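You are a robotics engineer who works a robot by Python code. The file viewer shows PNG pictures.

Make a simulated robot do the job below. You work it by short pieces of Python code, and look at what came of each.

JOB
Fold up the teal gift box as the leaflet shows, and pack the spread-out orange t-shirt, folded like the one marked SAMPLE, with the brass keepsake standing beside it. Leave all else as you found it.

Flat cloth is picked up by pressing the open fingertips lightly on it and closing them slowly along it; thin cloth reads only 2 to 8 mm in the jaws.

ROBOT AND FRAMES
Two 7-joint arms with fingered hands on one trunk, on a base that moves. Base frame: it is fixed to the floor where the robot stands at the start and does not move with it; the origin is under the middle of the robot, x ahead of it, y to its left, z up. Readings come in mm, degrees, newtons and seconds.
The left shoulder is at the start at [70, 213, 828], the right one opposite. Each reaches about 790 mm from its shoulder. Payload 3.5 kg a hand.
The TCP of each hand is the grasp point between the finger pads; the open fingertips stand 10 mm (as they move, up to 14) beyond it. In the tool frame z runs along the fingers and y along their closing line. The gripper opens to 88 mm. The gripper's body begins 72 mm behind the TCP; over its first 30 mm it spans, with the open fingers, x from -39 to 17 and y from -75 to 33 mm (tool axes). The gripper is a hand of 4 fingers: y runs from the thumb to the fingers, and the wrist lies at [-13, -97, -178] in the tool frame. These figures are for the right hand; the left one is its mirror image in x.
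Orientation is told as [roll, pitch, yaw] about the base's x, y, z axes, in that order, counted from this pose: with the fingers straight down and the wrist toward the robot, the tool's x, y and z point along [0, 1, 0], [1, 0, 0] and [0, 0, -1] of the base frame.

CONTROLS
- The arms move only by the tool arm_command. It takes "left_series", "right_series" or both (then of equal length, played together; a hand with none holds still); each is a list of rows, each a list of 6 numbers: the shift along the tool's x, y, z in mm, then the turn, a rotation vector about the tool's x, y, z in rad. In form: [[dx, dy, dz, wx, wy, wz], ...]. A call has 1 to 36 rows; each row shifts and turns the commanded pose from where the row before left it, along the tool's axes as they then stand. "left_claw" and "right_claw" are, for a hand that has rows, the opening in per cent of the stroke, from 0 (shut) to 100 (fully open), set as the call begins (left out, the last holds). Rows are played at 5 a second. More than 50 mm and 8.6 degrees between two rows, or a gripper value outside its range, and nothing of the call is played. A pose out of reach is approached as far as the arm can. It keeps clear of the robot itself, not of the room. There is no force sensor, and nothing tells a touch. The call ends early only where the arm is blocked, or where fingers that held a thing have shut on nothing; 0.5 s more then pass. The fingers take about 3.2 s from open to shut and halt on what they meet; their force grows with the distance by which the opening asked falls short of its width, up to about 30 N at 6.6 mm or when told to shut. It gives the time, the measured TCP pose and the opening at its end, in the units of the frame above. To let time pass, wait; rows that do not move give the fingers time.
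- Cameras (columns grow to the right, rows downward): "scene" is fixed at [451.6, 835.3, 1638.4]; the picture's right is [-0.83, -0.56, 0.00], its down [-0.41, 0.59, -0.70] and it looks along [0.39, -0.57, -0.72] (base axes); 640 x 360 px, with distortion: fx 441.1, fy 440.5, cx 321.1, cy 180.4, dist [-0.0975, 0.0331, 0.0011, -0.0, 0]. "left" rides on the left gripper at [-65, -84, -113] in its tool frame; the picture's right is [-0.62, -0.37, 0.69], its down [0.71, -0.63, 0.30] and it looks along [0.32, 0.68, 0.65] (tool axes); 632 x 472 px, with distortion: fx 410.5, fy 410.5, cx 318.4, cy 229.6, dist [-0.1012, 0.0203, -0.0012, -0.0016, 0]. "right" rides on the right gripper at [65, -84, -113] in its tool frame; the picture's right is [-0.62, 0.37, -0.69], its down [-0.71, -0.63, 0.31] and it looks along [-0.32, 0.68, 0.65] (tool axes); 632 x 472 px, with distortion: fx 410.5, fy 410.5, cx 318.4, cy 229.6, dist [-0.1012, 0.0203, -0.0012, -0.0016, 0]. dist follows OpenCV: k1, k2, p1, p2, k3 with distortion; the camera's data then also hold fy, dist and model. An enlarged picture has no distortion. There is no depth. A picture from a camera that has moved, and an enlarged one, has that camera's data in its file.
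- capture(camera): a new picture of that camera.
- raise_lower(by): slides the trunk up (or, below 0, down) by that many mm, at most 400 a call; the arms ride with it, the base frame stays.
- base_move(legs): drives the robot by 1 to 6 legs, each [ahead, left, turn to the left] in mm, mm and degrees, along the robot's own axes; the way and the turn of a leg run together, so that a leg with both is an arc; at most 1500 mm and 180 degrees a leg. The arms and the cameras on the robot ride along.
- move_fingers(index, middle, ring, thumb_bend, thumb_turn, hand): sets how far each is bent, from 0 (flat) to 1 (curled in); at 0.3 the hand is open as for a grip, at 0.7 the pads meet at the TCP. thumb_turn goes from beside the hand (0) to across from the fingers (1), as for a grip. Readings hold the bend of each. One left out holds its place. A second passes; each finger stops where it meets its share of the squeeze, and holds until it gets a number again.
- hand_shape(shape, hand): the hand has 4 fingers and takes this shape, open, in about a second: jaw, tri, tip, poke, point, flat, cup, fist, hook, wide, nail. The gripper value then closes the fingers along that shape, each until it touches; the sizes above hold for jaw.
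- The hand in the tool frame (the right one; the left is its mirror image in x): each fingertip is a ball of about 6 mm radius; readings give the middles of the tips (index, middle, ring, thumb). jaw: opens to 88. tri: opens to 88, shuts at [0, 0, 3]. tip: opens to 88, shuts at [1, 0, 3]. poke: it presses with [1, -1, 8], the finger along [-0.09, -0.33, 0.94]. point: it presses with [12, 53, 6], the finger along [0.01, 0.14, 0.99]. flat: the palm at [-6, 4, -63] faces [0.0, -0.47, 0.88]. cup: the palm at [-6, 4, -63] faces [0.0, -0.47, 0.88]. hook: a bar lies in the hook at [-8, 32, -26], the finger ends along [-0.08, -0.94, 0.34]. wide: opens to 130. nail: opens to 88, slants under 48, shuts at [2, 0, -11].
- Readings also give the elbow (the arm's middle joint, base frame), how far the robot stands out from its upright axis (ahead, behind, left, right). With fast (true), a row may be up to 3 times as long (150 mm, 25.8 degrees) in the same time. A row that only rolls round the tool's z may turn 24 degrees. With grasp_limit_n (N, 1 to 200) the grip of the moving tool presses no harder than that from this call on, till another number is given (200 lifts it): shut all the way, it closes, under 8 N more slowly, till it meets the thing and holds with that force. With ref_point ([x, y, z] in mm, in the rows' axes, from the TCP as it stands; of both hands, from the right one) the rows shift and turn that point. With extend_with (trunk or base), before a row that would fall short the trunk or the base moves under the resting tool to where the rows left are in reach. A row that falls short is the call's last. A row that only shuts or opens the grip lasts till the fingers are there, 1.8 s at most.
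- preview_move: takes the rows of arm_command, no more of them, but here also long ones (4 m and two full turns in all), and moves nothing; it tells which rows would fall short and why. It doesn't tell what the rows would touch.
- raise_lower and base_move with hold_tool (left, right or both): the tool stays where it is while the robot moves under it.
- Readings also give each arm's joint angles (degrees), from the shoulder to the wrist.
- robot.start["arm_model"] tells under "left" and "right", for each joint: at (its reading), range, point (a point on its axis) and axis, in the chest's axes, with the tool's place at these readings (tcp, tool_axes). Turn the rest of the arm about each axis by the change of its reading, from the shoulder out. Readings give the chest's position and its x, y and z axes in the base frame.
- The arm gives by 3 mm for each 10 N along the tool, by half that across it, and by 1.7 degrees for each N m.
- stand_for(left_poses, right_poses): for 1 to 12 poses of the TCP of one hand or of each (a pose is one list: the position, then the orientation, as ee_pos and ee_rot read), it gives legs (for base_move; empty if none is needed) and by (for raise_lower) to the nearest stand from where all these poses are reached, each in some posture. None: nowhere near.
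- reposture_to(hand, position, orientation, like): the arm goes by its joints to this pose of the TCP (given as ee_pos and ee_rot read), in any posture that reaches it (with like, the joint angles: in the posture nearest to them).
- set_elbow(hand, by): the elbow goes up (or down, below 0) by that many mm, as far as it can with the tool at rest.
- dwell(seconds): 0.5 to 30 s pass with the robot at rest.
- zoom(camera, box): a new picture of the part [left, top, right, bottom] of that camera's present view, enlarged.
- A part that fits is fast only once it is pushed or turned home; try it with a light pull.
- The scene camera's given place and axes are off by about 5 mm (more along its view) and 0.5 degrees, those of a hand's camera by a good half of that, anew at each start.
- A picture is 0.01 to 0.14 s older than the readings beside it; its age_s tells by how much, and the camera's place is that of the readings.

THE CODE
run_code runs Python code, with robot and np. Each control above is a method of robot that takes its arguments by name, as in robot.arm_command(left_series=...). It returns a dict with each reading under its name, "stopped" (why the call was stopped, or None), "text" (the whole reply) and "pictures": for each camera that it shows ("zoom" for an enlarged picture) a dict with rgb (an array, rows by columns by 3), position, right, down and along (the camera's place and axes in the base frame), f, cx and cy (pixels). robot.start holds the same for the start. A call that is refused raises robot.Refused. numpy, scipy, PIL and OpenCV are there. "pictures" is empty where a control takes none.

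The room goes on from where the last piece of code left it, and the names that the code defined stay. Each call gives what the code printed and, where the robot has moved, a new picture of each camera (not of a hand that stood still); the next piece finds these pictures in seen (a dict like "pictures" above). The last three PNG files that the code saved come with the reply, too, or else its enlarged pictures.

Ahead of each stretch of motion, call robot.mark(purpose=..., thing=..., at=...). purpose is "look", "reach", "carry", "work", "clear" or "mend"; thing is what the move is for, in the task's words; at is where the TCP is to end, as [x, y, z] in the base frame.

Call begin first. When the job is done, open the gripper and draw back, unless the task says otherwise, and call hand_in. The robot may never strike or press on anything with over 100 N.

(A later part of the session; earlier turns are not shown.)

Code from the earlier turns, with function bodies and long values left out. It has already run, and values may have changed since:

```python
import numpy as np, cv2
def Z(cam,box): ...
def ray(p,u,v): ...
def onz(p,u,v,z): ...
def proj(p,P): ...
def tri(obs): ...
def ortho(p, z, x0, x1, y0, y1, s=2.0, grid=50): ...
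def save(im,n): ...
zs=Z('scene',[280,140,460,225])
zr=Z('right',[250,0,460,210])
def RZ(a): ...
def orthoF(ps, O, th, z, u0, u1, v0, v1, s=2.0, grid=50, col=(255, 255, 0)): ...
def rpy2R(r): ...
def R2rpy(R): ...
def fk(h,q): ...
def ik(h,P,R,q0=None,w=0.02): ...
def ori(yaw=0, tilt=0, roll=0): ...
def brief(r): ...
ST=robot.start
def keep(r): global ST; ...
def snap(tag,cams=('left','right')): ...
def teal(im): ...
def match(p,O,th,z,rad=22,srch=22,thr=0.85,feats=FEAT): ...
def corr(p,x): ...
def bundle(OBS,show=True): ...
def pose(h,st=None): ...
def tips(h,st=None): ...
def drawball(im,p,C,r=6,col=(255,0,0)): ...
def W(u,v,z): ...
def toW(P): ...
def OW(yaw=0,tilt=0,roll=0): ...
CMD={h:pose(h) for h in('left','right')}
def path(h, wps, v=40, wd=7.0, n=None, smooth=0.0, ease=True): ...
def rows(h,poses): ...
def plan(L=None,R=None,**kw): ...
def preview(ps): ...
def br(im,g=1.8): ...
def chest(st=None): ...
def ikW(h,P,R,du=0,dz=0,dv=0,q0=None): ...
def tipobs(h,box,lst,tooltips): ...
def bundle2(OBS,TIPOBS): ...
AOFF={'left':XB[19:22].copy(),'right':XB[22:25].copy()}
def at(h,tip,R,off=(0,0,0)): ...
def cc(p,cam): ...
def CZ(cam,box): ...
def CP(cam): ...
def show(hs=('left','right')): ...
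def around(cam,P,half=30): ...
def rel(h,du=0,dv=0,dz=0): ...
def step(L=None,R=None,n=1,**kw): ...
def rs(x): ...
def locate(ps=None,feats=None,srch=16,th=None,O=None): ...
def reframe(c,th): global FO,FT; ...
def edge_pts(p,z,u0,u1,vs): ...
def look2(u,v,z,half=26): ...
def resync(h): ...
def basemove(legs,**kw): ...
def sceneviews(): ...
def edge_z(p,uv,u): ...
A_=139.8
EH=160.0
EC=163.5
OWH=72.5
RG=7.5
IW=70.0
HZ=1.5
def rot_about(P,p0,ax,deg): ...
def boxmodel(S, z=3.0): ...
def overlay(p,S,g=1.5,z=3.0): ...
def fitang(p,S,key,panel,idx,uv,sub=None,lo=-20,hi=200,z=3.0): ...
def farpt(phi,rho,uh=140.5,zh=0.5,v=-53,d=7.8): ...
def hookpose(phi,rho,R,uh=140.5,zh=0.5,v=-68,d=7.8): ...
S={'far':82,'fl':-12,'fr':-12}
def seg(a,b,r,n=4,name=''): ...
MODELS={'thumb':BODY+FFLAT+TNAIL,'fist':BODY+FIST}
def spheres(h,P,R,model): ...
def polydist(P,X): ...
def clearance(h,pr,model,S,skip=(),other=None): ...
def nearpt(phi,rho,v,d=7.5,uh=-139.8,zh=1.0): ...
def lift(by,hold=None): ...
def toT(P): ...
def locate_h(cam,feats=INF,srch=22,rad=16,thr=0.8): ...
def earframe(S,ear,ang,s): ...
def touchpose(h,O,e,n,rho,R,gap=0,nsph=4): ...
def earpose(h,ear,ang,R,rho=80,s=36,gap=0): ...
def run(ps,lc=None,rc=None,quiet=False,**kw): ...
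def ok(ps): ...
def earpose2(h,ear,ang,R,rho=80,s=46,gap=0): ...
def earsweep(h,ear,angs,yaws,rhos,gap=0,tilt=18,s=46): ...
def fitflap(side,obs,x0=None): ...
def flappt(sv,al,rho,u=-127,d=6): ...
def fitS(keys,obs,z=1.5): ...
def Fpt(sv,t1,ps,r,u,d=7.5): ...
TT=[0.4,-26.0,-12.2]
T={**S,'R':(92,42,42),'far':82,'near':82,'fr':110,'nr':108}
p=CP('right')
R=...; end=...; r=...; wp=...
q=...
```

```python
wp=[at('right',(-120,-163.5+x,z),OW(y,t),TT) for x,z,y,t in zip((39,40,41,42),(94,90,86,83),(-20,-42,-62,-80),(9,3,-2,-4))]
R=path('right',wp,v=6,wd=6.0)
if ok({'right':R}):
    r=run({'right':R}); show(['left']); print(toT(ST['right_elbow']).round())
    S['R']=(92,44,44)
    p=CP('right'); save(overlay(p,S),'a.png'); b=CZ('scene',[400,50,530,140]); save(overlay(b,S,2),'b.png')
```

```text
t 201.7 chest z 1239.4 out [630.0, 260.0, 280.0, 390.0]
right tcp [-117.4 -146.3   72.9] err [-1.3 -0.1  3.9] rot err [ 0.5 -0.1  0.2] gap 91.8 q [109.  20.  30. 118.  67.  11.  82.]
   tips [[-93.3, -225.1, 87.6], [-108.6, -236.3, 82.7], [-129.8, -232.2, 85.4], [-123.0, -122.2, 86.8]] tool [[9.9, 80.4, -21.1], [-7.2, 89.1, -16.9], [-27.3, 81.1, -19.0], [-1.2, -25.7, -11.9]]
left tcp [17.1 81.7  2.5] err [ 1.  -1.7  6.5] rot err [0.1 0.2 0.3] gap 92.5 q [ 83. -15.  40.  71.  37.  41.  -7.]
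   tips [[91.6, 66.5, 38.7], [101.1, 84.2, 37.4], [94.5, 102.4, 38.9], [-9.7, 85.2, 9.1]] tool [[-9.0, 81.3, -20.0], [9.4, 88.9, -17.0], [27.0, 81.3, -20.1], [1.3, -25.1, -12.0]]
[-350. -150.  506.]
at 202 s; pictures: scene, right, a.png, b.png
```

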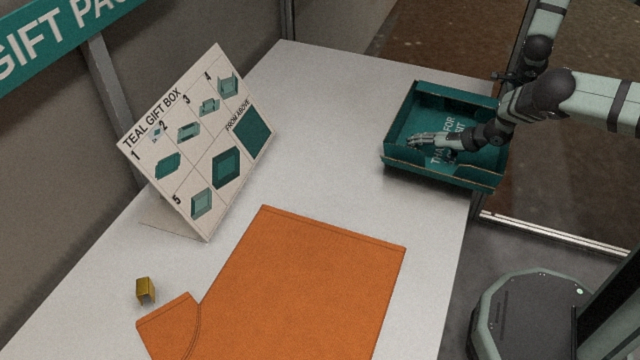

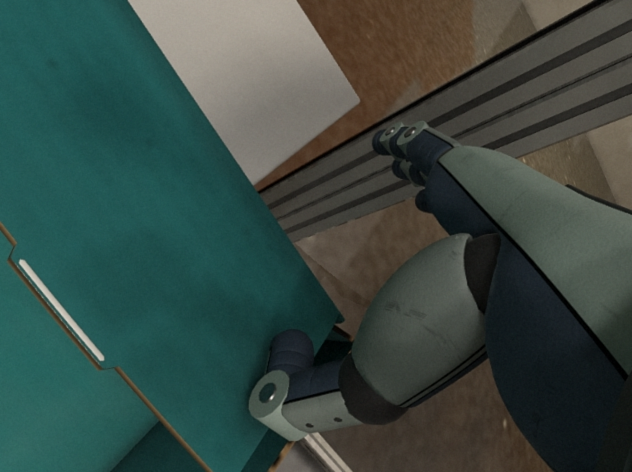

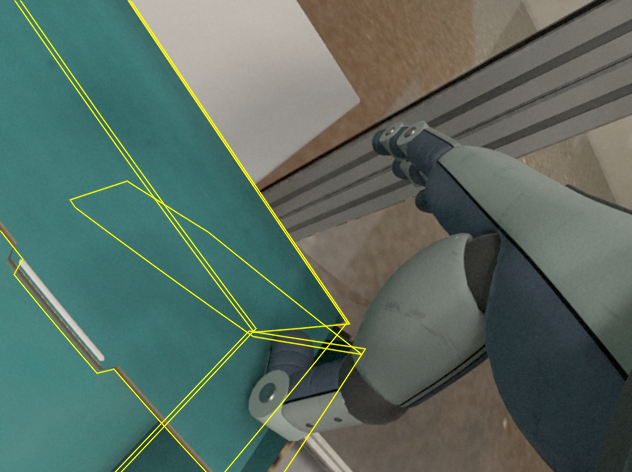

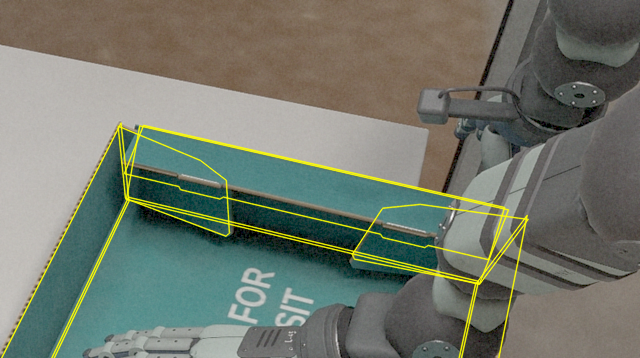

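```python
print(S)
print(A_,EH,EC,OWH,RG,IW,HZ)
show()
```

```text
{'far': np.float64(75.85191052341692), 'fl': 86, 'fr': np.float64(118.07526998250782), 'near': np.float64(76.92416148743459), 'nl': np.float64(85.13503400054552), 'nr': np.float64(111.44905836572796), 'L': (np.float64(48.61585512157163), np.float64(1.2427759592038694), np.float64(1.2427759592038694)), 'R': (92, 44, 44)}
139.8 160.0 163.5 72.5 7.5 70.0 1.5
left tcp [17.1 81.7  2.5] err [ 1.  -1.7  6.5] rot err [0.1 0.2 0.3] gap 92.5 q [ 83. -15.  40.  71.  37.  41.  -7.]
   tips [[91.6, 66.5, 38.7], [101.1, 84.2, 37.4], [94.5, 102.4, 38.9], [-9.7, 85.2, 9.1]] tool [[-9.0, 81.3, -20.0], [9.4, 88.9, -17.0], [27.0, 81.3, -20.1], [1.3, -25.1, -12.0]]
right tcp [-117.4 -146.3   72.9] err [-1.3 -0.1  3.9] rot err [ 0.5 -0.1  0.2] gap 91.8 q [109.  20.  30. 118.  67.  11.  82.]
   tips [[-93.3, -225.1, 87.6], [-108.6, -236.3, 82.7], [-129.8, -232.2, 85.4], [-123.0, -122.2, 86.8]] tool [[9.9, 80.4, -21.1], [-7.2, 89.1, -16.9], [-27.3, 81.1, -19.0], [-1.2, -25.7, -11.9]]
at 202 s; pictures: none, as the robot has not moved
```

```python
p=CZ('scene',[330,50,590,250]); save(br(p['rgb'],1.3),'a.png') if False else None
```

```text
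at 202 s; pictures: 534_zoom.png
```

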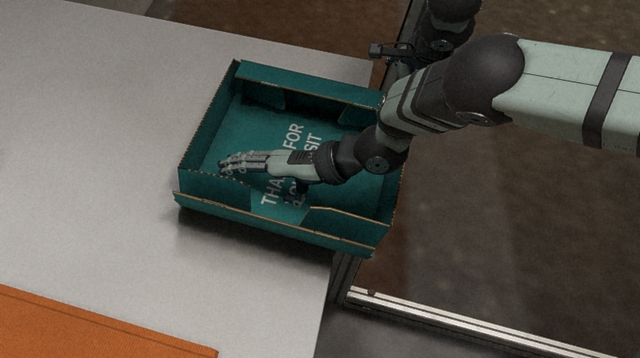

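```python
pr=CP('right'); pl=CP('left'); ps=CZ('scene',[415,70,515,126])
save(overlay(pr,S,1.6,1.5),'a.png'); save(overlay(pl,S,1.6,1.5),'b.png'); save(br(ps['rgb'],1.6),'c.png')
print(MODELS.keys()); print(MODELS['thumb'])
```

```text
dict_keys(['thumb', 'fist'])
[(array([-22.,   0., -72.]), 17, 'palm'), (array([ -8.,   0., -72.]), 17, 'palm'), (array([  6.,   0., -72.]), 17, 'palm'), (array([-22., -22., -92.]), 20, 'palm'), (array([ -8., -22., -92.]), 20, 'palm'), (array([  6., -22., -92.]), 20, 'palm'), (array([ -20.,  -42., -108.]), 24, 'palm'), (array([   0.,  -42., -108.]), 24, 'palm'), (array([ -13.,  -64., -134.]), 42, 'flange'), (array([ -13.,  -97., -178.]), 50, 'wrist'), (array([  69.,  -92., -121.]), 29, 'cam'), (array([  35.,  -82., -135.]), 22, 'cam'), (array([  7.,  18., -57.]), 7, 'fing'), (array([  7.6,  30.4, -49.8]), 7, 'fing'), (array([  8.2,  42.8, -42.6]), 7, 'fing'), (array([  8.8,  55.2, -35.4]), 7, 'fing'), (array([  9.4,  67.6, -28.2]), 7, 'fing'), (array([ 10.,  80., -21.]), 7, 'fing'), (array([ -8.,  20., -57.]), 7, 'fing'), (array([ -7.8,  33.8, -49. ]), 7, 'fing'), (array([ -7.6,  47.6, -41. ]), 7, 'fing'), (array([ -7.4,  61.4, -33. ]), 7, 'fing'), (array([ -7.2,  75.2, -25. ]), 7, 'fing'), (array([ -7.,  89., -17.]), 7, 'fing'), (array([-24.,  18., -57.]), 7, 'fing'), (array([-24.6,  30.6, -49.4]), 7, 'fing'), (array([-25.2,  43.2, -41.8]), 7, 'fing'), (array([-25.8,  55.8, -34.2]), 7, 'fing'), (array([-26.4,  68.4, -26.6]), 7, 'fing'), (array([-27.,  81., -19.]), 7, 'fing'), (array([  1. , -27.6, -11.3]), 6, 'tip'), (array([  1. , -36. , -13.5]), 7, 'ip'), (array([  1., -45., -16.]), 7, 'ip'), (array([  1., -45., -26.]), 7.5, 'thumb'), (array([  1., -45., -34.]), 7.5, 'thumb'), (array([  1., -45., -42.]), 7.5, 'thumb'), (array([  2., -43.,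 -58.]), 13, 'thumb'), (array([  3.5, -41.5, -71.5]), 13, 'thumb'), (array([  5., -40., -85.]), 13, 'thumb')]
at 202 s; pictures: a.png, b.png, c.png
```

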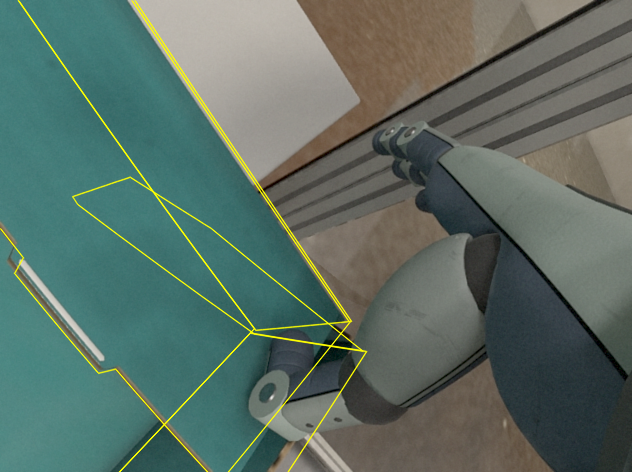

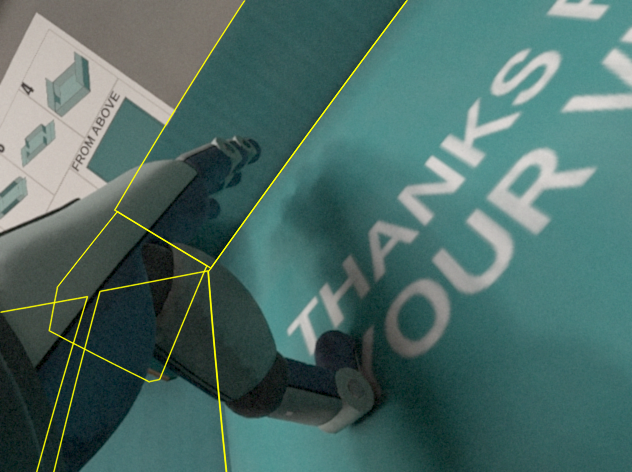

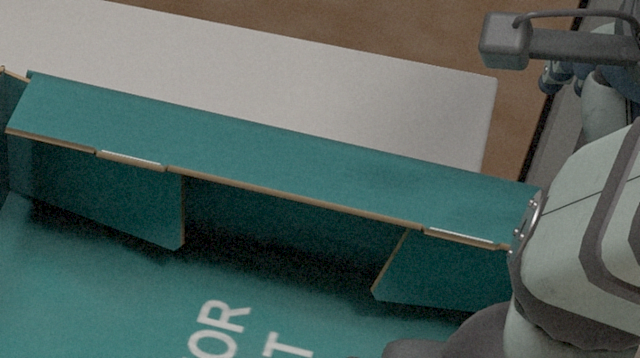

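```python
robot.mark(purpose='work',thing='right inner wall of the teal gift box',at=W(-117,-155,70).tolist())
r=keep(robot.move_fingers(index=0.45,middle=0.45,ring=0.45,hand='right'))
ps=plan(R=[rel('right',0,-9,0)],v=4)
r=run(ps)
print(ST['right_fingertips'], {k:v for k,v in ST.items() if 'bend' in k})
pr=CP('right'); ps_=CZ('scene',[415,70,515,126])
save(overlay(pr,S,1.6,1.5),'a.png'); save(overlay(ps_,S,1.6,1.5),'b.png'); save(br(ps_['rgb'],1.6),'c.png')
```

```text
t 204.0 chest z 1239.4 out [630.0, 260.0, 280.0, 380.0]
right tcp [-116.6 -153.1   72.3] err [-0.6  2.2  3.3] rot err [ 0.6 -0.2  0.1] gap 47.4 q [109.  21.  29. 118.  67.  12.  81.]
   tips [[-106.0, -184.9, 67.1], [-119.0, -187.8, 65.9], [-133.6, -190.6, 69.4], [-121.1, -127.3, 86.3]] tool [[4.8, 33.5, 2.5], [-8.5, 34.1, 3.6], [-23.4, 34.0, 0.0], [0.2, -27.2, -11.9]]
[[4.8, 33.5, 2.5], [-8.5, 34.1, 3.6], [-23.4, 34.0, 0.0], [0.2, -27.2, -11.9]] {'left_bend': [0.0, 0.0, 0.02, 0.39, 1.0], 'right_bend': [0.45, 0.44, 0.45, 0.39, 1.0]}
at 204 s; pictures: scene, right, a.png, b.png, c.png
```

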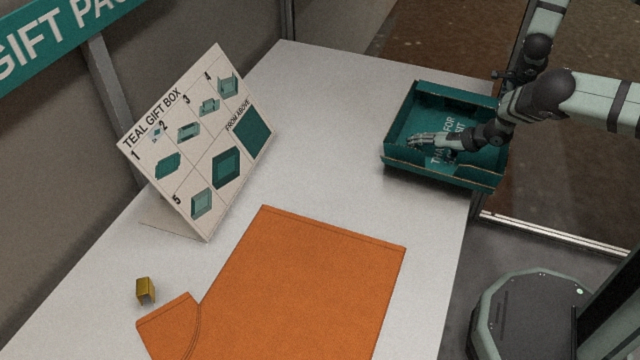

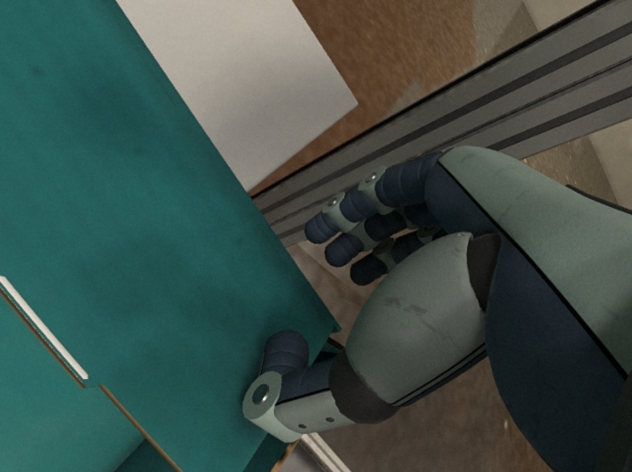

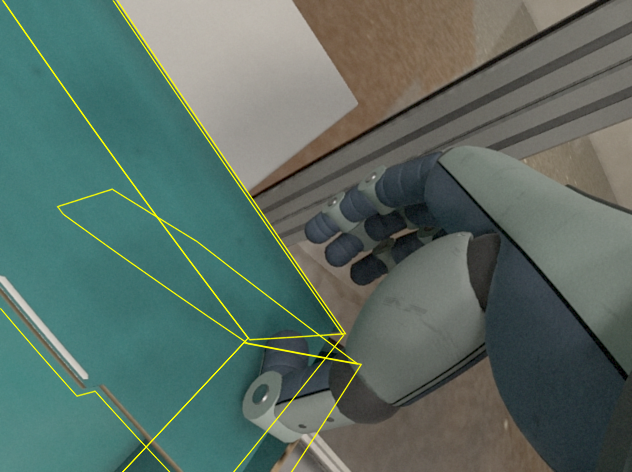

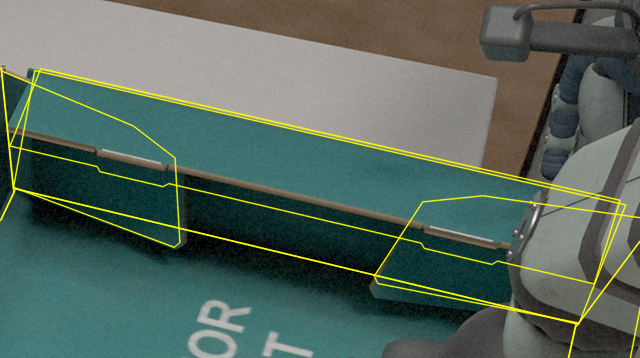

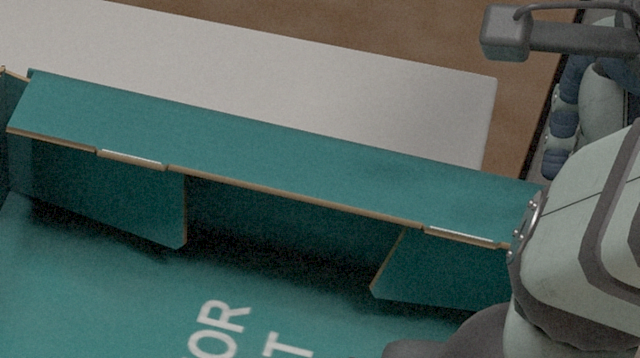

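```python
import glob,os
fs=sorted(glob.glob('*.png'),key=os.path.getmtime)[-16:]; print(os.getcwd(),fs)
z1=around('right',W(-135,-150,75),45); z2=around('right',W(-70,-100,75),60)
z3=CZ('scene',[400,65,460,99])
save(br(z1['rgb'],1.8),'a.png'); save(br(z2['rgb'],1.8),'b.png'); save(br(z3['rgb'],1.8),'c.png')
```

```text
/workdir/runs/start0 ['a.png', 'b.png', 'c.png']
at 204 s; pictures: a.png, b.png, c.png
```

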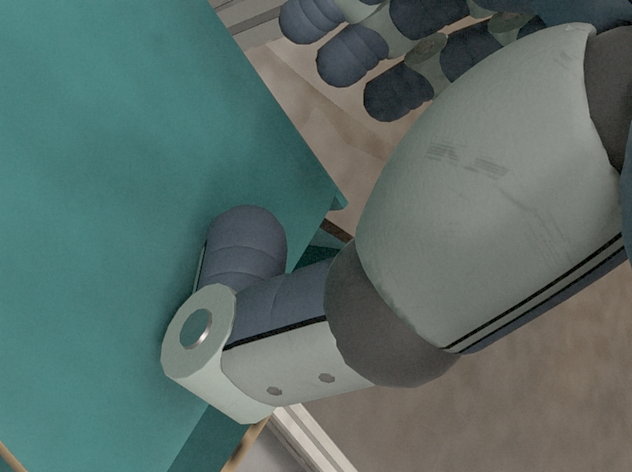

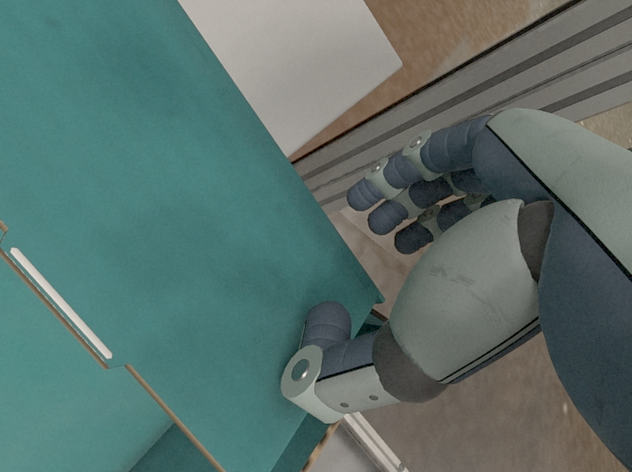

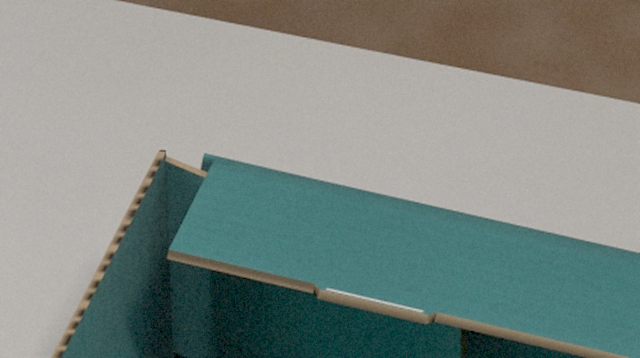

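```python
p2=CZ('scene',[330,50,590,250])
a=p['rgb'][40:280,160:430]; b=p2['rgb'][40:280,160:430]
im=np.dstack([br(a)[...,1],br(b)[...,1],br(b)[...,1]])
save(cv2.resize(im,None,fx=3.5,fy=3.5,interpolation=cv2.INTER_CUBIC),'a.png')
print(boxmodel(S,1.5)['Ri'].round(1)); print(boxmodel(S,1.5)['fr'].round(1))
fitS(['R1','R2','far'],[(z3,'Ro',1,(204,154)),(z3,'Ri',1,(168,256)),(z3,'far',2,(162,151))])
fitS(['R1','R2'],[(z2,'Ro',2,(385,300)),(z2,'Ri',9,(124,365)),(z3,'Ro',1,(204,154)),(z3,'Ri',1,(168,256))])
save(overlay(z3,S,1.6,1.5),'b.png'); save(overlay(z2,S,1.6,1.5),'c.png')
```

```text
[[ 137.5 -155.6   79.2]
 [ 134.3  -85.6   79.2]
 [  92.   -85.6   79.2]
 [  90.   -82.1   79.2]
 [  60.   -82.1   79.2]
 [  58.   -85.6   79.2]
 [ -58.   -85.6   79.2]
 [ -60.   -82.1   79.2]
 [ -90.   -82.1   79.2]
 [ -92.   -85.6   79.2]
 [-134.3  -85.6   79.2]
 [-137.5 -155.6   79.2]]
[[ 140.6 -160.     4.6]
 [  50.7 -110.6   27.2]
 [  48.5 -108.8   31.9]
 [  60.1 -108.8   78. ]
 [  83.7 -120.5   82.4]
 [ 157.1 -160.    70.1]]
{'R1': np.float64(93.3), 'R2': np.float64(79.5), 'far': np.float64(76.6)} res mm [ 2.8  2.1  2.8  0.6 -0.   0.6]
{'R1': np.float64(92.1), 'R2': np.float64(82.0)} res mm [1.4 1.9 1.6 1.5 3.2 1.2 2.9 1.2]
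at 204 s; pictures: a.png, b.png, c.png
```

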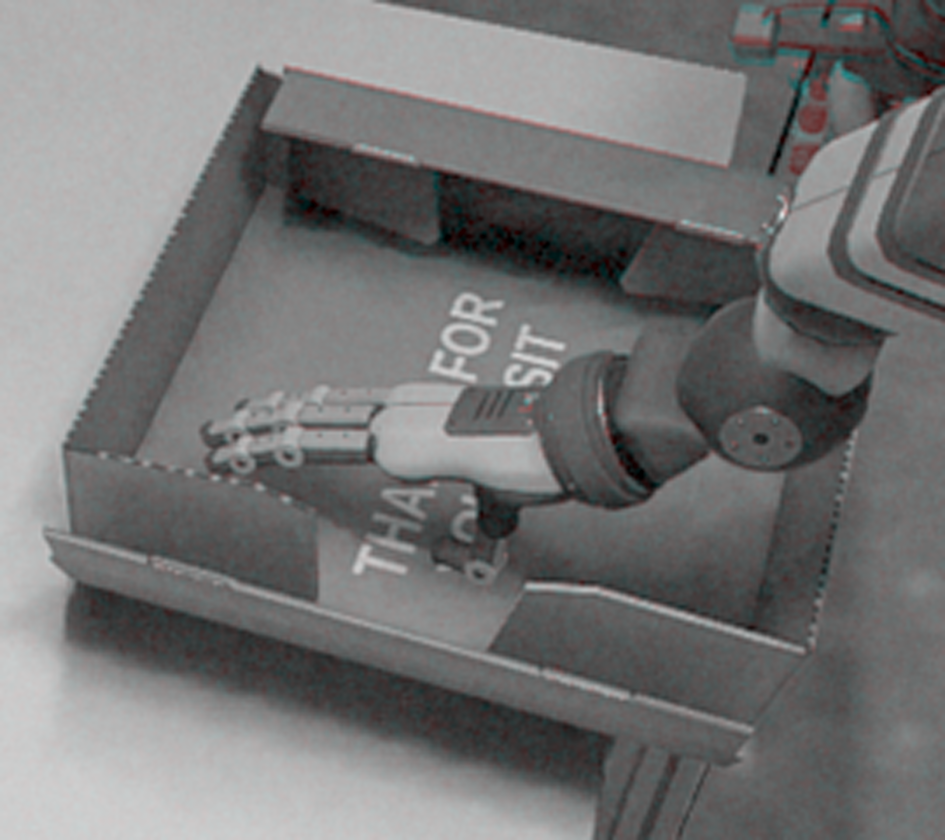

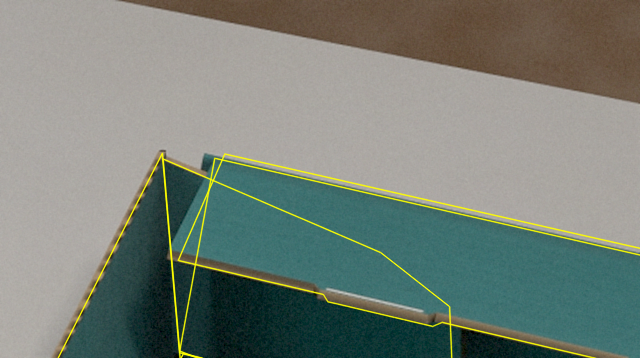

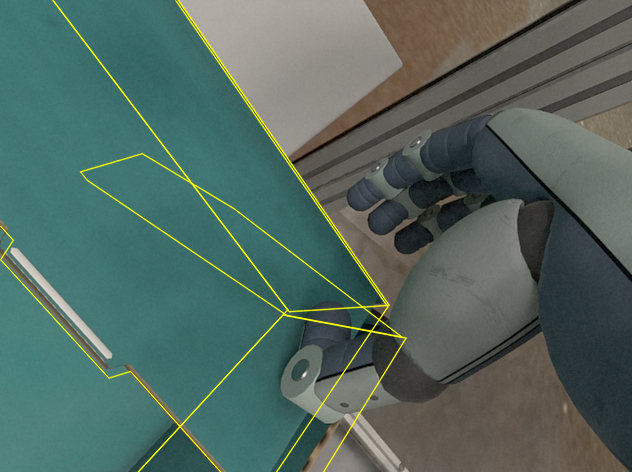

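```python
for t1,psi in[(92,82),(90,95),(89,107),(89,120)]: print(t1,psi,Fpt(-1,t1,psi,29,-121).round(1))
ps=plan(R=[rel('right',0,0,-13)],v=4)
r=run(ps); show(['left'])
def look3(box=[405,68,505,124]):
    global zs,zr
    zs=CZ('scene',box); zr=around('right',W(-70,-110,70),70)
    save(br(zr['rgb'],1.7),'a.png'); save(br(zs['rgb'],1.9),'b.png')
look3()
```

```text
92 82 [-121.  -127.8   89.9]
90 95 [-121.  -128.4   84. ]
89 107 [-121.  -128.9   77.8]
89 120 [-121.  -129.3   70.4]
t 205.3 chest z 1239.1 out [630.0, 260.0, 280.0, 370.0]
right tcp [-116.3 -153.3   61.7] err [-0.3  1.9  5.7] rot err [ 0.6 -0.2  0. ] gap 46.4 q [107.  21.  29. 116.  66.  12.  81.]
   tips [[-105.8, -185.2, 56.5], [-118.8, -188.0, 55.3], [-133.5, -190.8, 58.8], [-120.4, -129.6, 75.5]] tool [[4.8, 33.5, 2.5], [-8.5, 34.1, 3.6], [-23.4, 34.0, 0.0], [0.2, -25.1, -11.8]]
left tcp [17.  82.2  2.6] err [ 0.9 -1.2  6.6] rot err [0.  0.2 0.4] gap 92.2 q [ 83. -15.  40.  71.  37.  41.  -7.]
   tips [[91.5, 67.2, 38.8], [101.0, 84.9, 37.4], [94.4, 103.1, 38.9], [-9.9, 84.5, 9.1]] tool [[-9.0, 81.3, -20.0], [9.4, 88.9, -17.0], [27.0, 81.3, -20.1], [0.1, -25.1, -11.9]]
Traceback (most recent call last):
  File "code108", line 6, in look3
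    zs=CZ('scene',box); zr=around('right',W(-70,-110,70),70)
                           ~~~~~~^^^^^^^^^^^^^^^^^^^^^^^^^^^
  File "code19", line 26, in around
    return CZ(cam,[int(x-sx),int(y-sy),int(x+sx),int(y+sy)])
  File "code19", line 10, in CZ
    def CZ(cam,box): return cc(Z(cam,box),cam)
                               ~^^^^^^^^^
  File "code2", line 3, in Z
    return robot.zoom(camera=cam,box=box)['pictures']['zoom']
           ~~~~~~~~~~^^^^^^^^^^^^^^^^^^^^
Refused: -35 is not a number from 0 to 632
at 205 s; pictures: scene, right, 550_zoom.png
```

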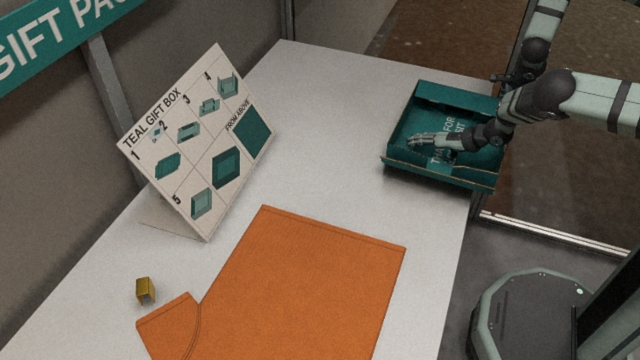

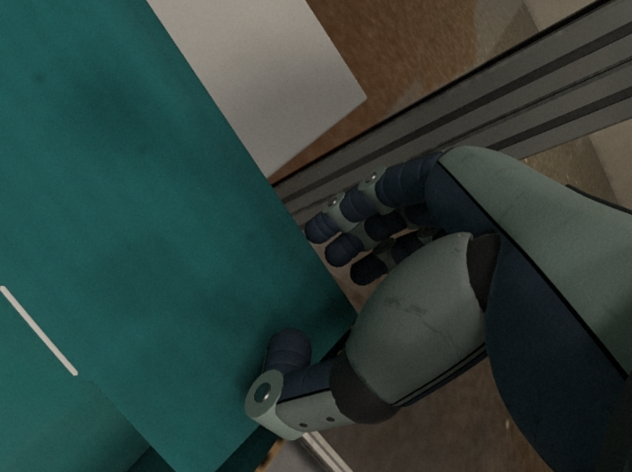

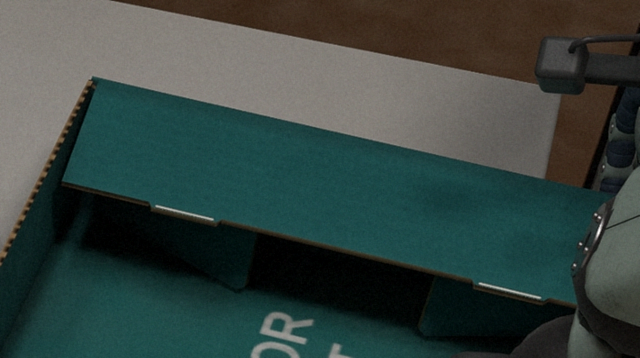

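```python
def around(cam,P,half=30):
    p=CP(cam); uv=proj(p,P)[0]; d=np.linalg.norm(np.array(P)-p['position']); s=half*p['f']/d
    h,w=p['rgb'].shape[:2]; s=min(s,h/2-1); sx,sy=s*w/h,s
    sx=max(sx,w/14); sy=max(sy,h/14)
    x=np.clip(uv[0],sx,w-sx); y=np.clip(uv[1],sy,h-sy)
    return CZ(cam,[int(x-sx),int(y-sy),int(x+sx),int(y+sy)])
fitS(['R1','R2','far'],[(zs,'Ro',1,(95,77)),(zs,'Ri',1,(62,184)),(zs,'far',2,(92,79))])
S['near']=S['far']
fitS(['fr','nr'],[(zs,'fr',1,(241,290)),(zs,'nr',1,(424,336))])
save(br(zs['rgb'],2.4),'a.png'); save(overlay(zs,S,2.2,1.5),'b.png'); save(overlay(CP('right'),S,1.8,1.5),'c.png')
```

```text
{'R1': np.float64(91.3), 'R2': np.float64(102.7), 'far': np.float64(87.1)} res mm [ 1.3  1.7  2.9  0.4 -0.2  1.1]
{'fr': np.float64(116.7), 'nr': np.float64(116.3)} res mm [-0.8 -1.2  3.1 -1.4]
at 205 s; pictures: a.png, b.png, c.png
```

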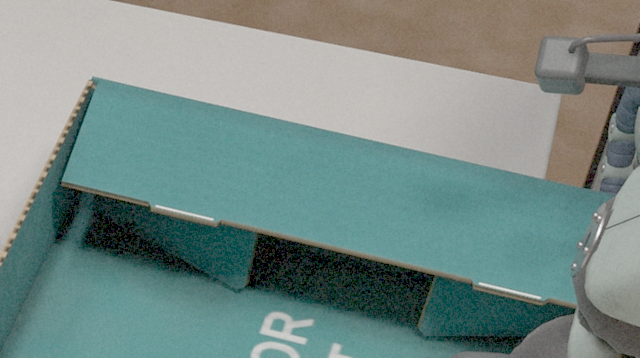

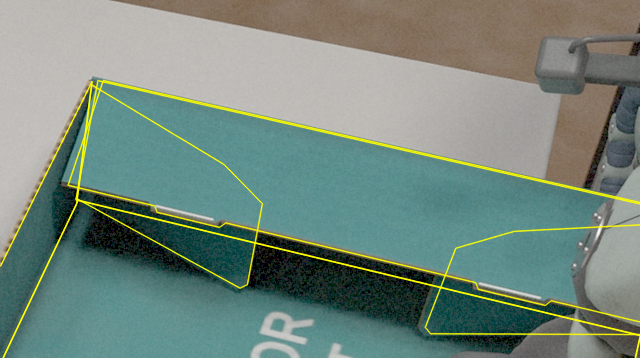

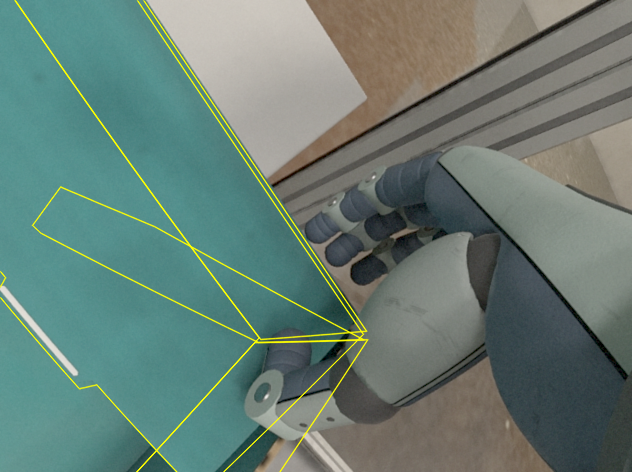

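```python
ps=plan(R=[rel('right',0,0,-6)],v=3)
r=run(ps); show(['left'])
look3()
save(overlay(zs,S,2.2,1.5),'c.png')
```

```text
t 206.3 chest z 1239.5 out [630.0, 260.0, 280.0, 370.0]
right tcp [-115.9 -153.    59. ] err [0.2 2.3 9. ] rot err [ 0.7 -0.3  0.1] gap 46.1 q [107.  21.  29. 116.  66.  13.  80.]
   tips [[-105.3, -184.8, 53.8], [-118.3, -187.7, 52.6], [-132.9, -190.5, 56.1], [-119.9, -128.9, 72.4]] tool [[4.8, 33.5, 2.5], [-8.5, 34.1, 3.6], [-23.4, 34.0, 0.0], [0.4, -25.4, -11.4]]
left tcp [16.7 82.5  2.4] err [ 0.7 -1.   6.4] rot err [0.  0.1 0.4] gap 91.8 q [ 83. -15.  40.  71.  37.  41.  -7.]
   tips [[91.2, 67.4, 38.8], [100.7, 85.1, 37.4], [94.1, 103.3, 38.9], [-10.2, 84.8, 8.9]] tool [[-9.0, 81.3, -20.0], [9.4, 88.9, -17.0], [27.0, 81.3, -20.1], [0.1, -25.1, -11.9]]
at 206 s; pictures: scene, a.png, b.png, c.png
```

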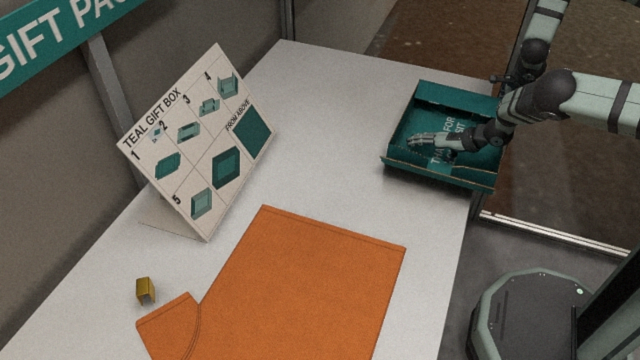

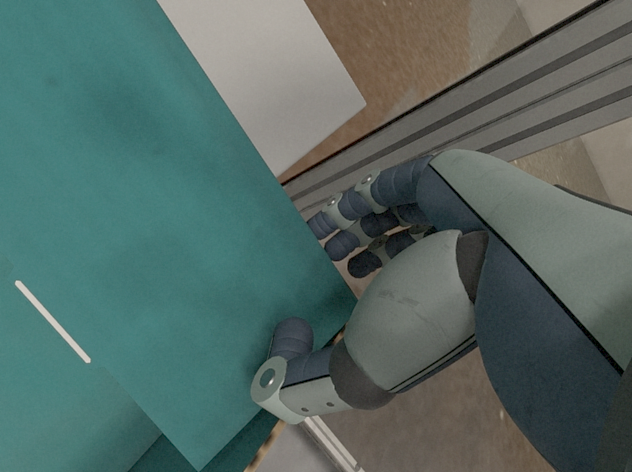

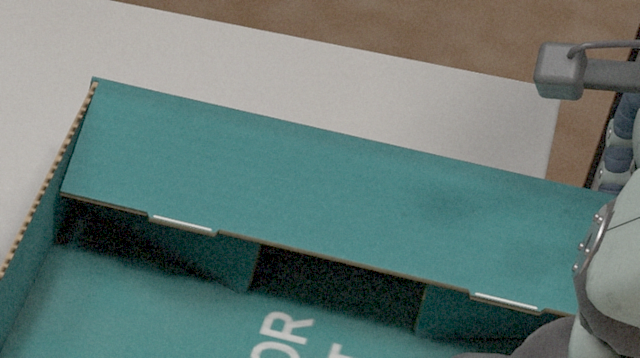

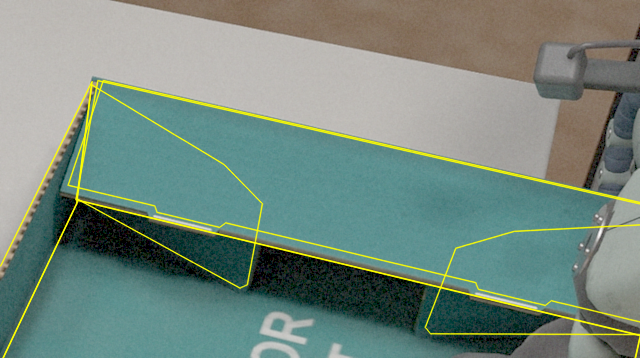

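```python
robot.mark(purpose='mend',thing='right ears of the teal gift box',at=W(-116,-184,62).tolist())
Rr=CMD['right'][1]
cur=toW(CMD['right'][0]+AOFF['right']+Rr@TT); print('cmd tip',cur.round(1))
wps=[]
for t1,g in[(90,14),(82,11),(74,8),(67,5)]:
    q=Fpt(-1,t1,180+g-t1,29,cur[0])+[0,-2,-9]; print(q.round(1)); wps.append(at('right',q,Rr,TT))
ps=plan(R=wps,v=4.5)
if ok(ps):
    r=run(ps); show(['left'])
look3()
save(overlay(zs,S,2.2,1.5),'c.png')
```

```text
cmd tip [-120.  -130.5   64. ]
[-120.  -129.6   69.9]
[-120.  -140.3   71.3]
[-120.  -150.8   71.2]
[-120.  -159.9   70.2]
t 208.6 chest z 1239.3 out [630.0, 260.0, 280.0, 390.0]
right tcp [-115.5 -176.2   62.9] err [0.5 8.5 6.6] rot err [ 1.1 -0.3  0.2] gap 49.9 q [109.  25.  26. 116.  63.  15.  76.]
   tips [[-104.8, -207.9, 57.5], [-117.8, -210.8, 56.3], [-132.5, -213.7, 59.7], [-118.5, -148.7, 76.6]] tool [[4.8, 33.5, 2.5], [-8.5, 34.1, 3.6], [-23.4, 34.0, 0.0], [2.0, -28.7, -11.2]]
left tcp [16.7 82.9  2.5] err [ 0.7 -0.5  6.5] rot err [-0.2  0.1  0.4] gap 91.5 q [ 83. -15.  40.  71.  37.  41.  -7.]
   tips [[91.2, 68.0, 38.9], [100.7, 85.7, 37.5], [94.0, 103.9, 38.9], [-10.8, 84.3, 9.2]] tool [[-9.0, 81.3, -20.0], [9.4, 88.9, -17.0], [27.0, 81.3, -20.1], [-0.8, -25.5, -12.2]]
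at 209 s; pictures: scene, right, a.png, b.png, c.png
```

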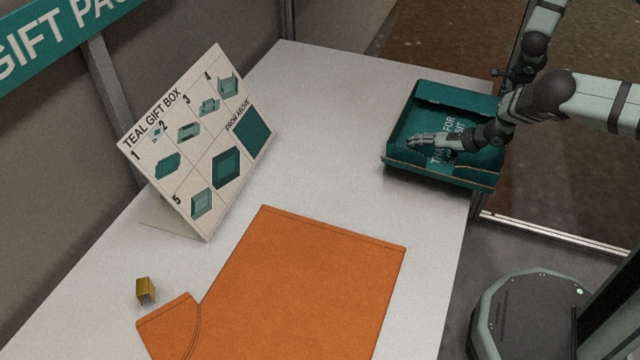

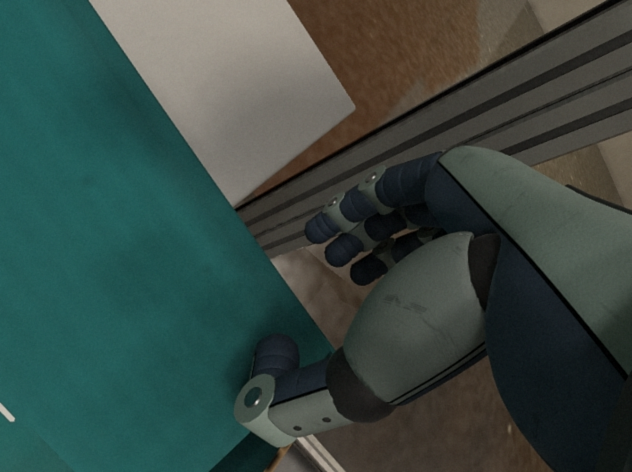

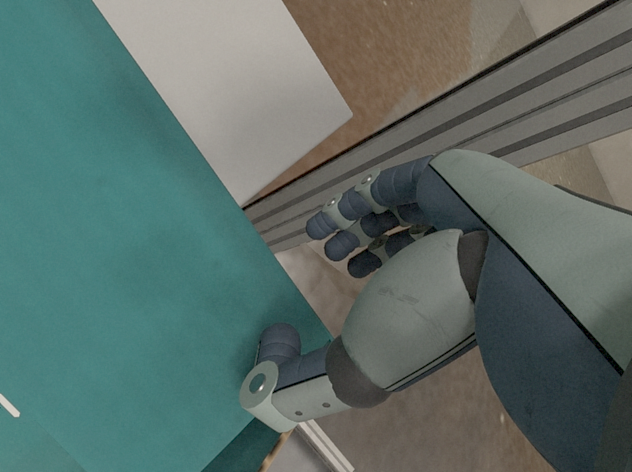

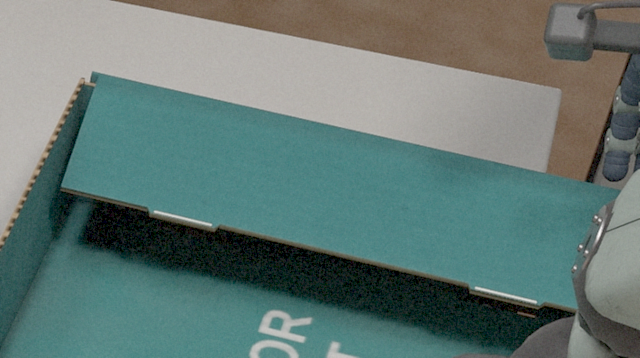

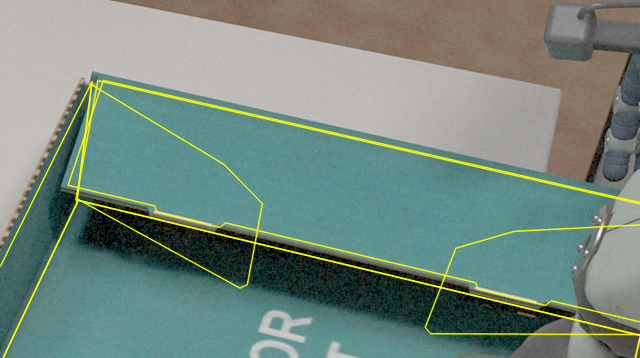

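```python
z3=CZ('scene',[400,65,460,99]); z1=around('right',W(-130,-160,72),40); pr=CP('right')
save(br(z3['rgb'],2.2),'a.png'); save(br(z1['rgb'],2.2),'b.png'); save(overlay(pr,S,2.0,1.5),'c.png')
```

```text
at 209 s; pictures: a.png, b.png, c.png
```

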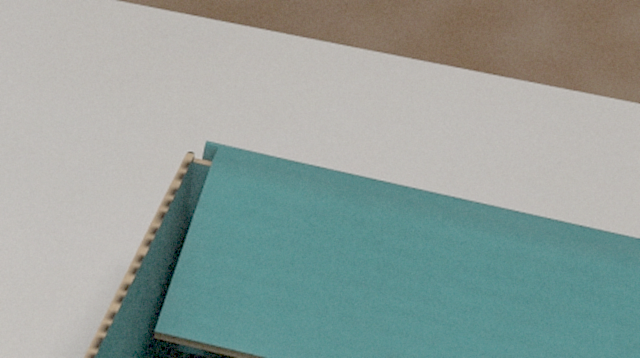

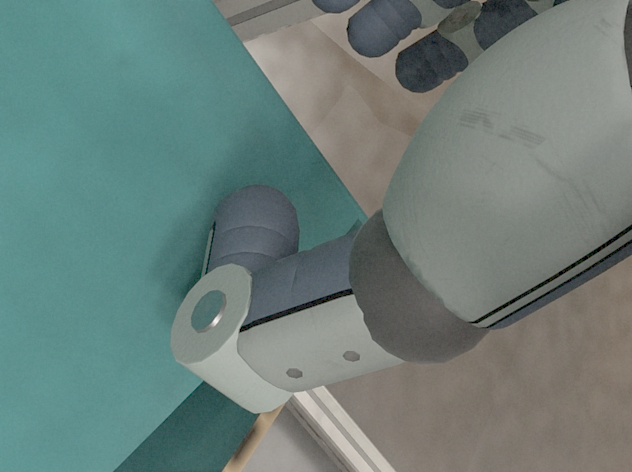

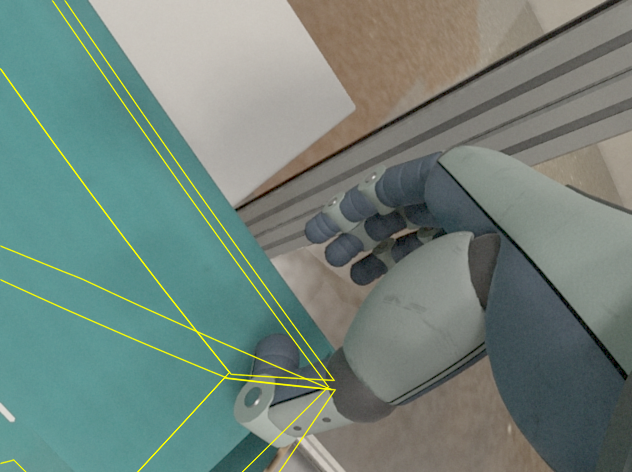

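```python
fitS(['R1','R2','far'],[(z3,'Ro',1,(206,142)),(z3,'Ri',1,(155,336)),(z3,'far',2,(190,153)),(z1,'Ro',2,(372,222))])
S['near']=S['far']; S['fr']=S['nr']=88
save(overlay(pr,S,2.0,1.5),'c.png'); save(overlay(zs,S,2.0,1.5),'b.png')
print(ST['right_bend'])
for t1,psi,r_ in[(84,118,20),(86,118,30),(88,130,32),(89,145,35),(90,160,38),(90,172,40),(90,180,42)]: print(t1,psi,Fpt(-1,t1,psi,r_,-121).round(1))
```

```text
{'R1': np.float64(85.4), 'R2': np.float64(117.0), 'far': np.float64(83.3)} res mm [ 4.9  0.5  4.7  0.4 -0.1  0.6  2.5  4.2]
[0.45, 0.44, 0.45, 0.38, 1.0]
84 118 [-121.  -143.7   77.6]
86 118 [-121.  -132.    72.8]
88 130 [-121.  -129.5   63.6]
89 145 [-121.  -131.    52.5]
90 160 [-121.  -136.1   42.2]
90 172 [-121. -143.   36.]
90 180 [-121.  -148.5   32. ]
at 209 s; pictures: c.png, b.png
```

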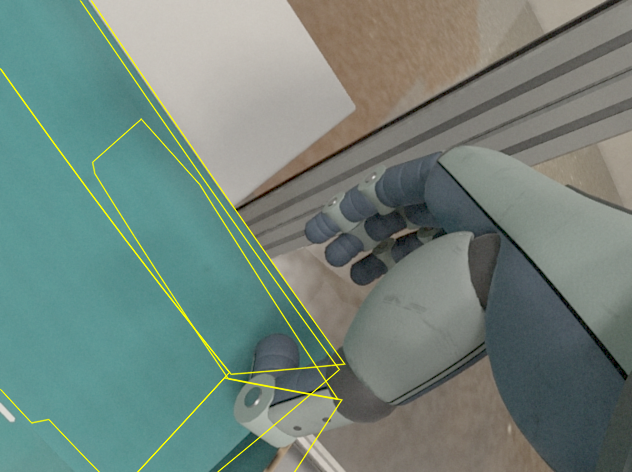

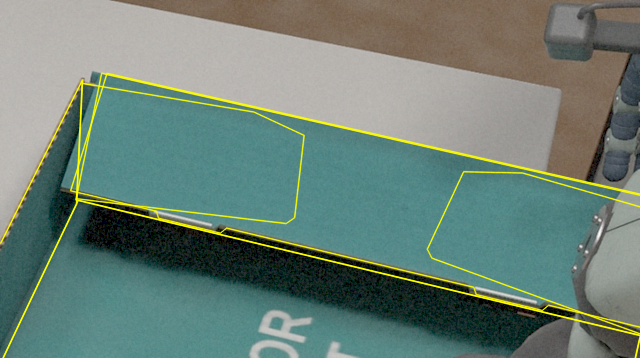

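```python
robot.mark(purpose='work',thing='right inner wall of the teal gift box',at=W(-116,-157,40).tolist())
r=keep(robot.move_fingers(index=0.61,middle=0.63,ring=0.655,hand='right'))
ps=plan(R=[at('right',(-120,-146,67),Rr,TT),at('right',(-120,-134,59),Rr,TT),at('right',(-120,-133,51),Rr,TT)],v=5,smooth=0.5)
if ok(ps):
    r=run(ps); show(['left']); print(ST['right_bend'])
look3()
save(overlay(zs,S,2.2,1.5),'c.png')
```

```text
t 211.9 chest z 1239.2 out [630.0, 260.0, 280.0, 370.0]
right tcp [-116.3 -158.3   41.3] err [-0.3 -0.5  4.3] rot err [ 0.3 -0.1 -0. ] gap 30.1 q [104.  20.  28. 113.  64.  14.  80.]
   tips [[-107.2, -173.4, 37.9], [-123.1, -171.8, 36.4], [-138.1, -173.8, 40.8], [-119.8, -131.7, 54.6]] tool [[6.4, 16.6, 2.2], [-9.0, 12.4, 3.9], [-24.1, 11.5, -0.5], [1.2, -27.7, -11.3]]
left tcp [17.  81.4  2.3] err [ 1.  -2.   6.3] rot err [0.  0.2 0.4] gap 92.2 q [ 83. -15.  40.  71.  37.  41.  -7.]
   tips [[91.5, 66.3, 38.5], [101.1, 84.0, 37.1], [94.4, 102.2, 38.6], [-10.3, 83.2, 8.9]] tool [[-9.0, 81.3, -20.0], [9.4, 88.9, -17.0], [27.0, 81.3, -20.1], [-0.4, -25.5, -12.0]]
[0.62, 0.63, 0.65, 0.39, 1.0]
at 212 s; pictures: scene, right, a.png, b.png, c.png
```

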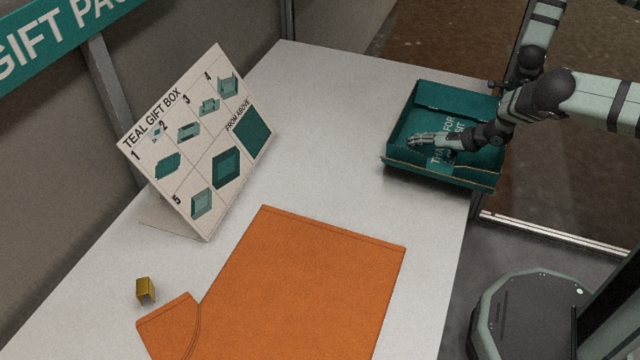

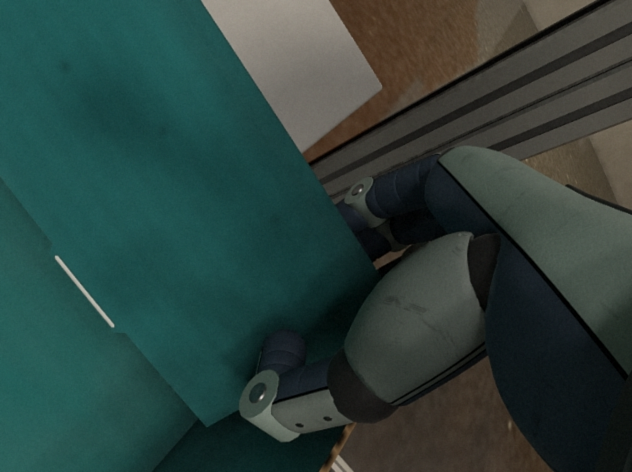

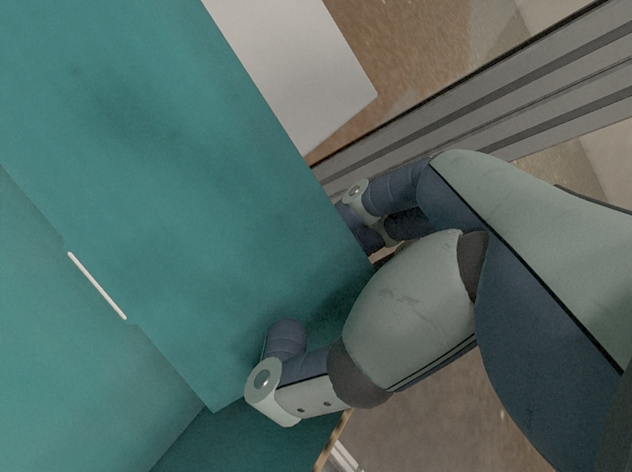

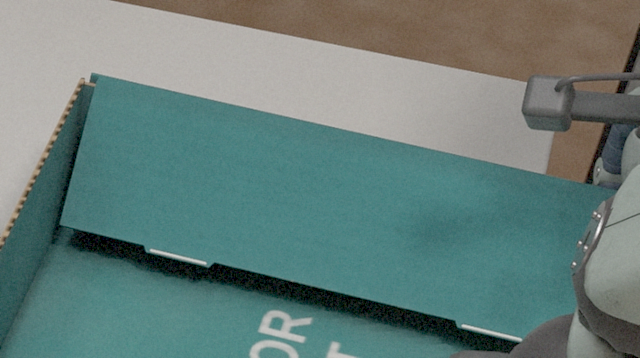

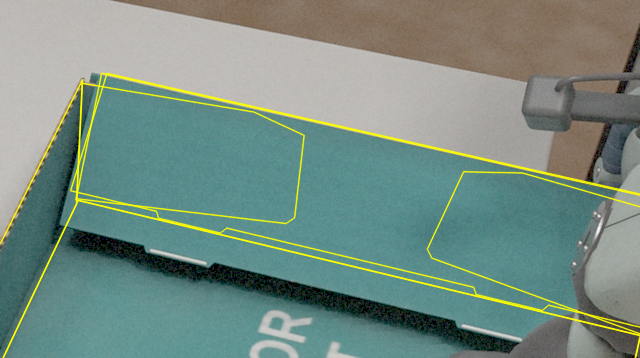

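```python
fitS(['R1','R2'],[(zs,'Ro',1,(92,74)),(zs,'Ri',1,(61,225)),(zr,'Ri',10,(213,412))])
r=keep(robot.move_fingers(index=0.69,middle=0.70,ring=0.725,hand='right'))
ps=plan(R=[at('right',(-120,-137,44),Rr,TT),at('right',(-120,-143,38),Rr,TT)],v=4,smooth=0.5)
if ok(ps):
    r=run(ps); show(['left']); print(ST['right_bend'])
look3()
save(overlay(zs,S,2.2,1.5),'c.png')
```

```text
{'R1': np.float64(91.3), 'R2': np.float64(142.1)} res mm [2.8 3.2 3.6 1.  2.5 1.5]
t 214.9 chest z 1239.2 out [630.0, 260.0, 280.0, 370.0]
right tcp [-116.  -165.    27.6] err [0.1 2.8 3.6] rot err [ 0.3 -0.1  0.1] gap 20.2 q [102.  20.  26. 111.  62.  16.  79.]
   tips [[-109.3, -167.9, 24.4], [-126.0, -167.4, 21.4], [-138.3, -172.4, 29.6], [-118.3, -137.5, 40.7]] tool [[6.0, 4.2, 2.9], [-10.3, 1.1, 6.1], [-23.3, 3.2, -2.3], [2.5, -28.4, -11.0]]
left tcp [18.1 83.2  2. ] err [ 2.  -0.2  6. ] rot err [0.1 0.1 0.4] gap 90.9 q [ 83. -15.  40.  71.  37.  41.  -7.]
   tips [[92.5, 68.2, 38.3], [102.0, 85.8, 37.0], [95.4, 104.0, 38.5], [-7.8, 86.6, 8.4]] tool [[-9.0, 81.3, -20.0], [9.4, 88.9, -17.0], [27.0, 81.3, -20.1], [1.3, -24.2, -11.6]]
[0.71, 0.7, 0.72, 0.38, 1.0]
at 215 s; pictures: scene, right, a.png, b.png, c.png
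```

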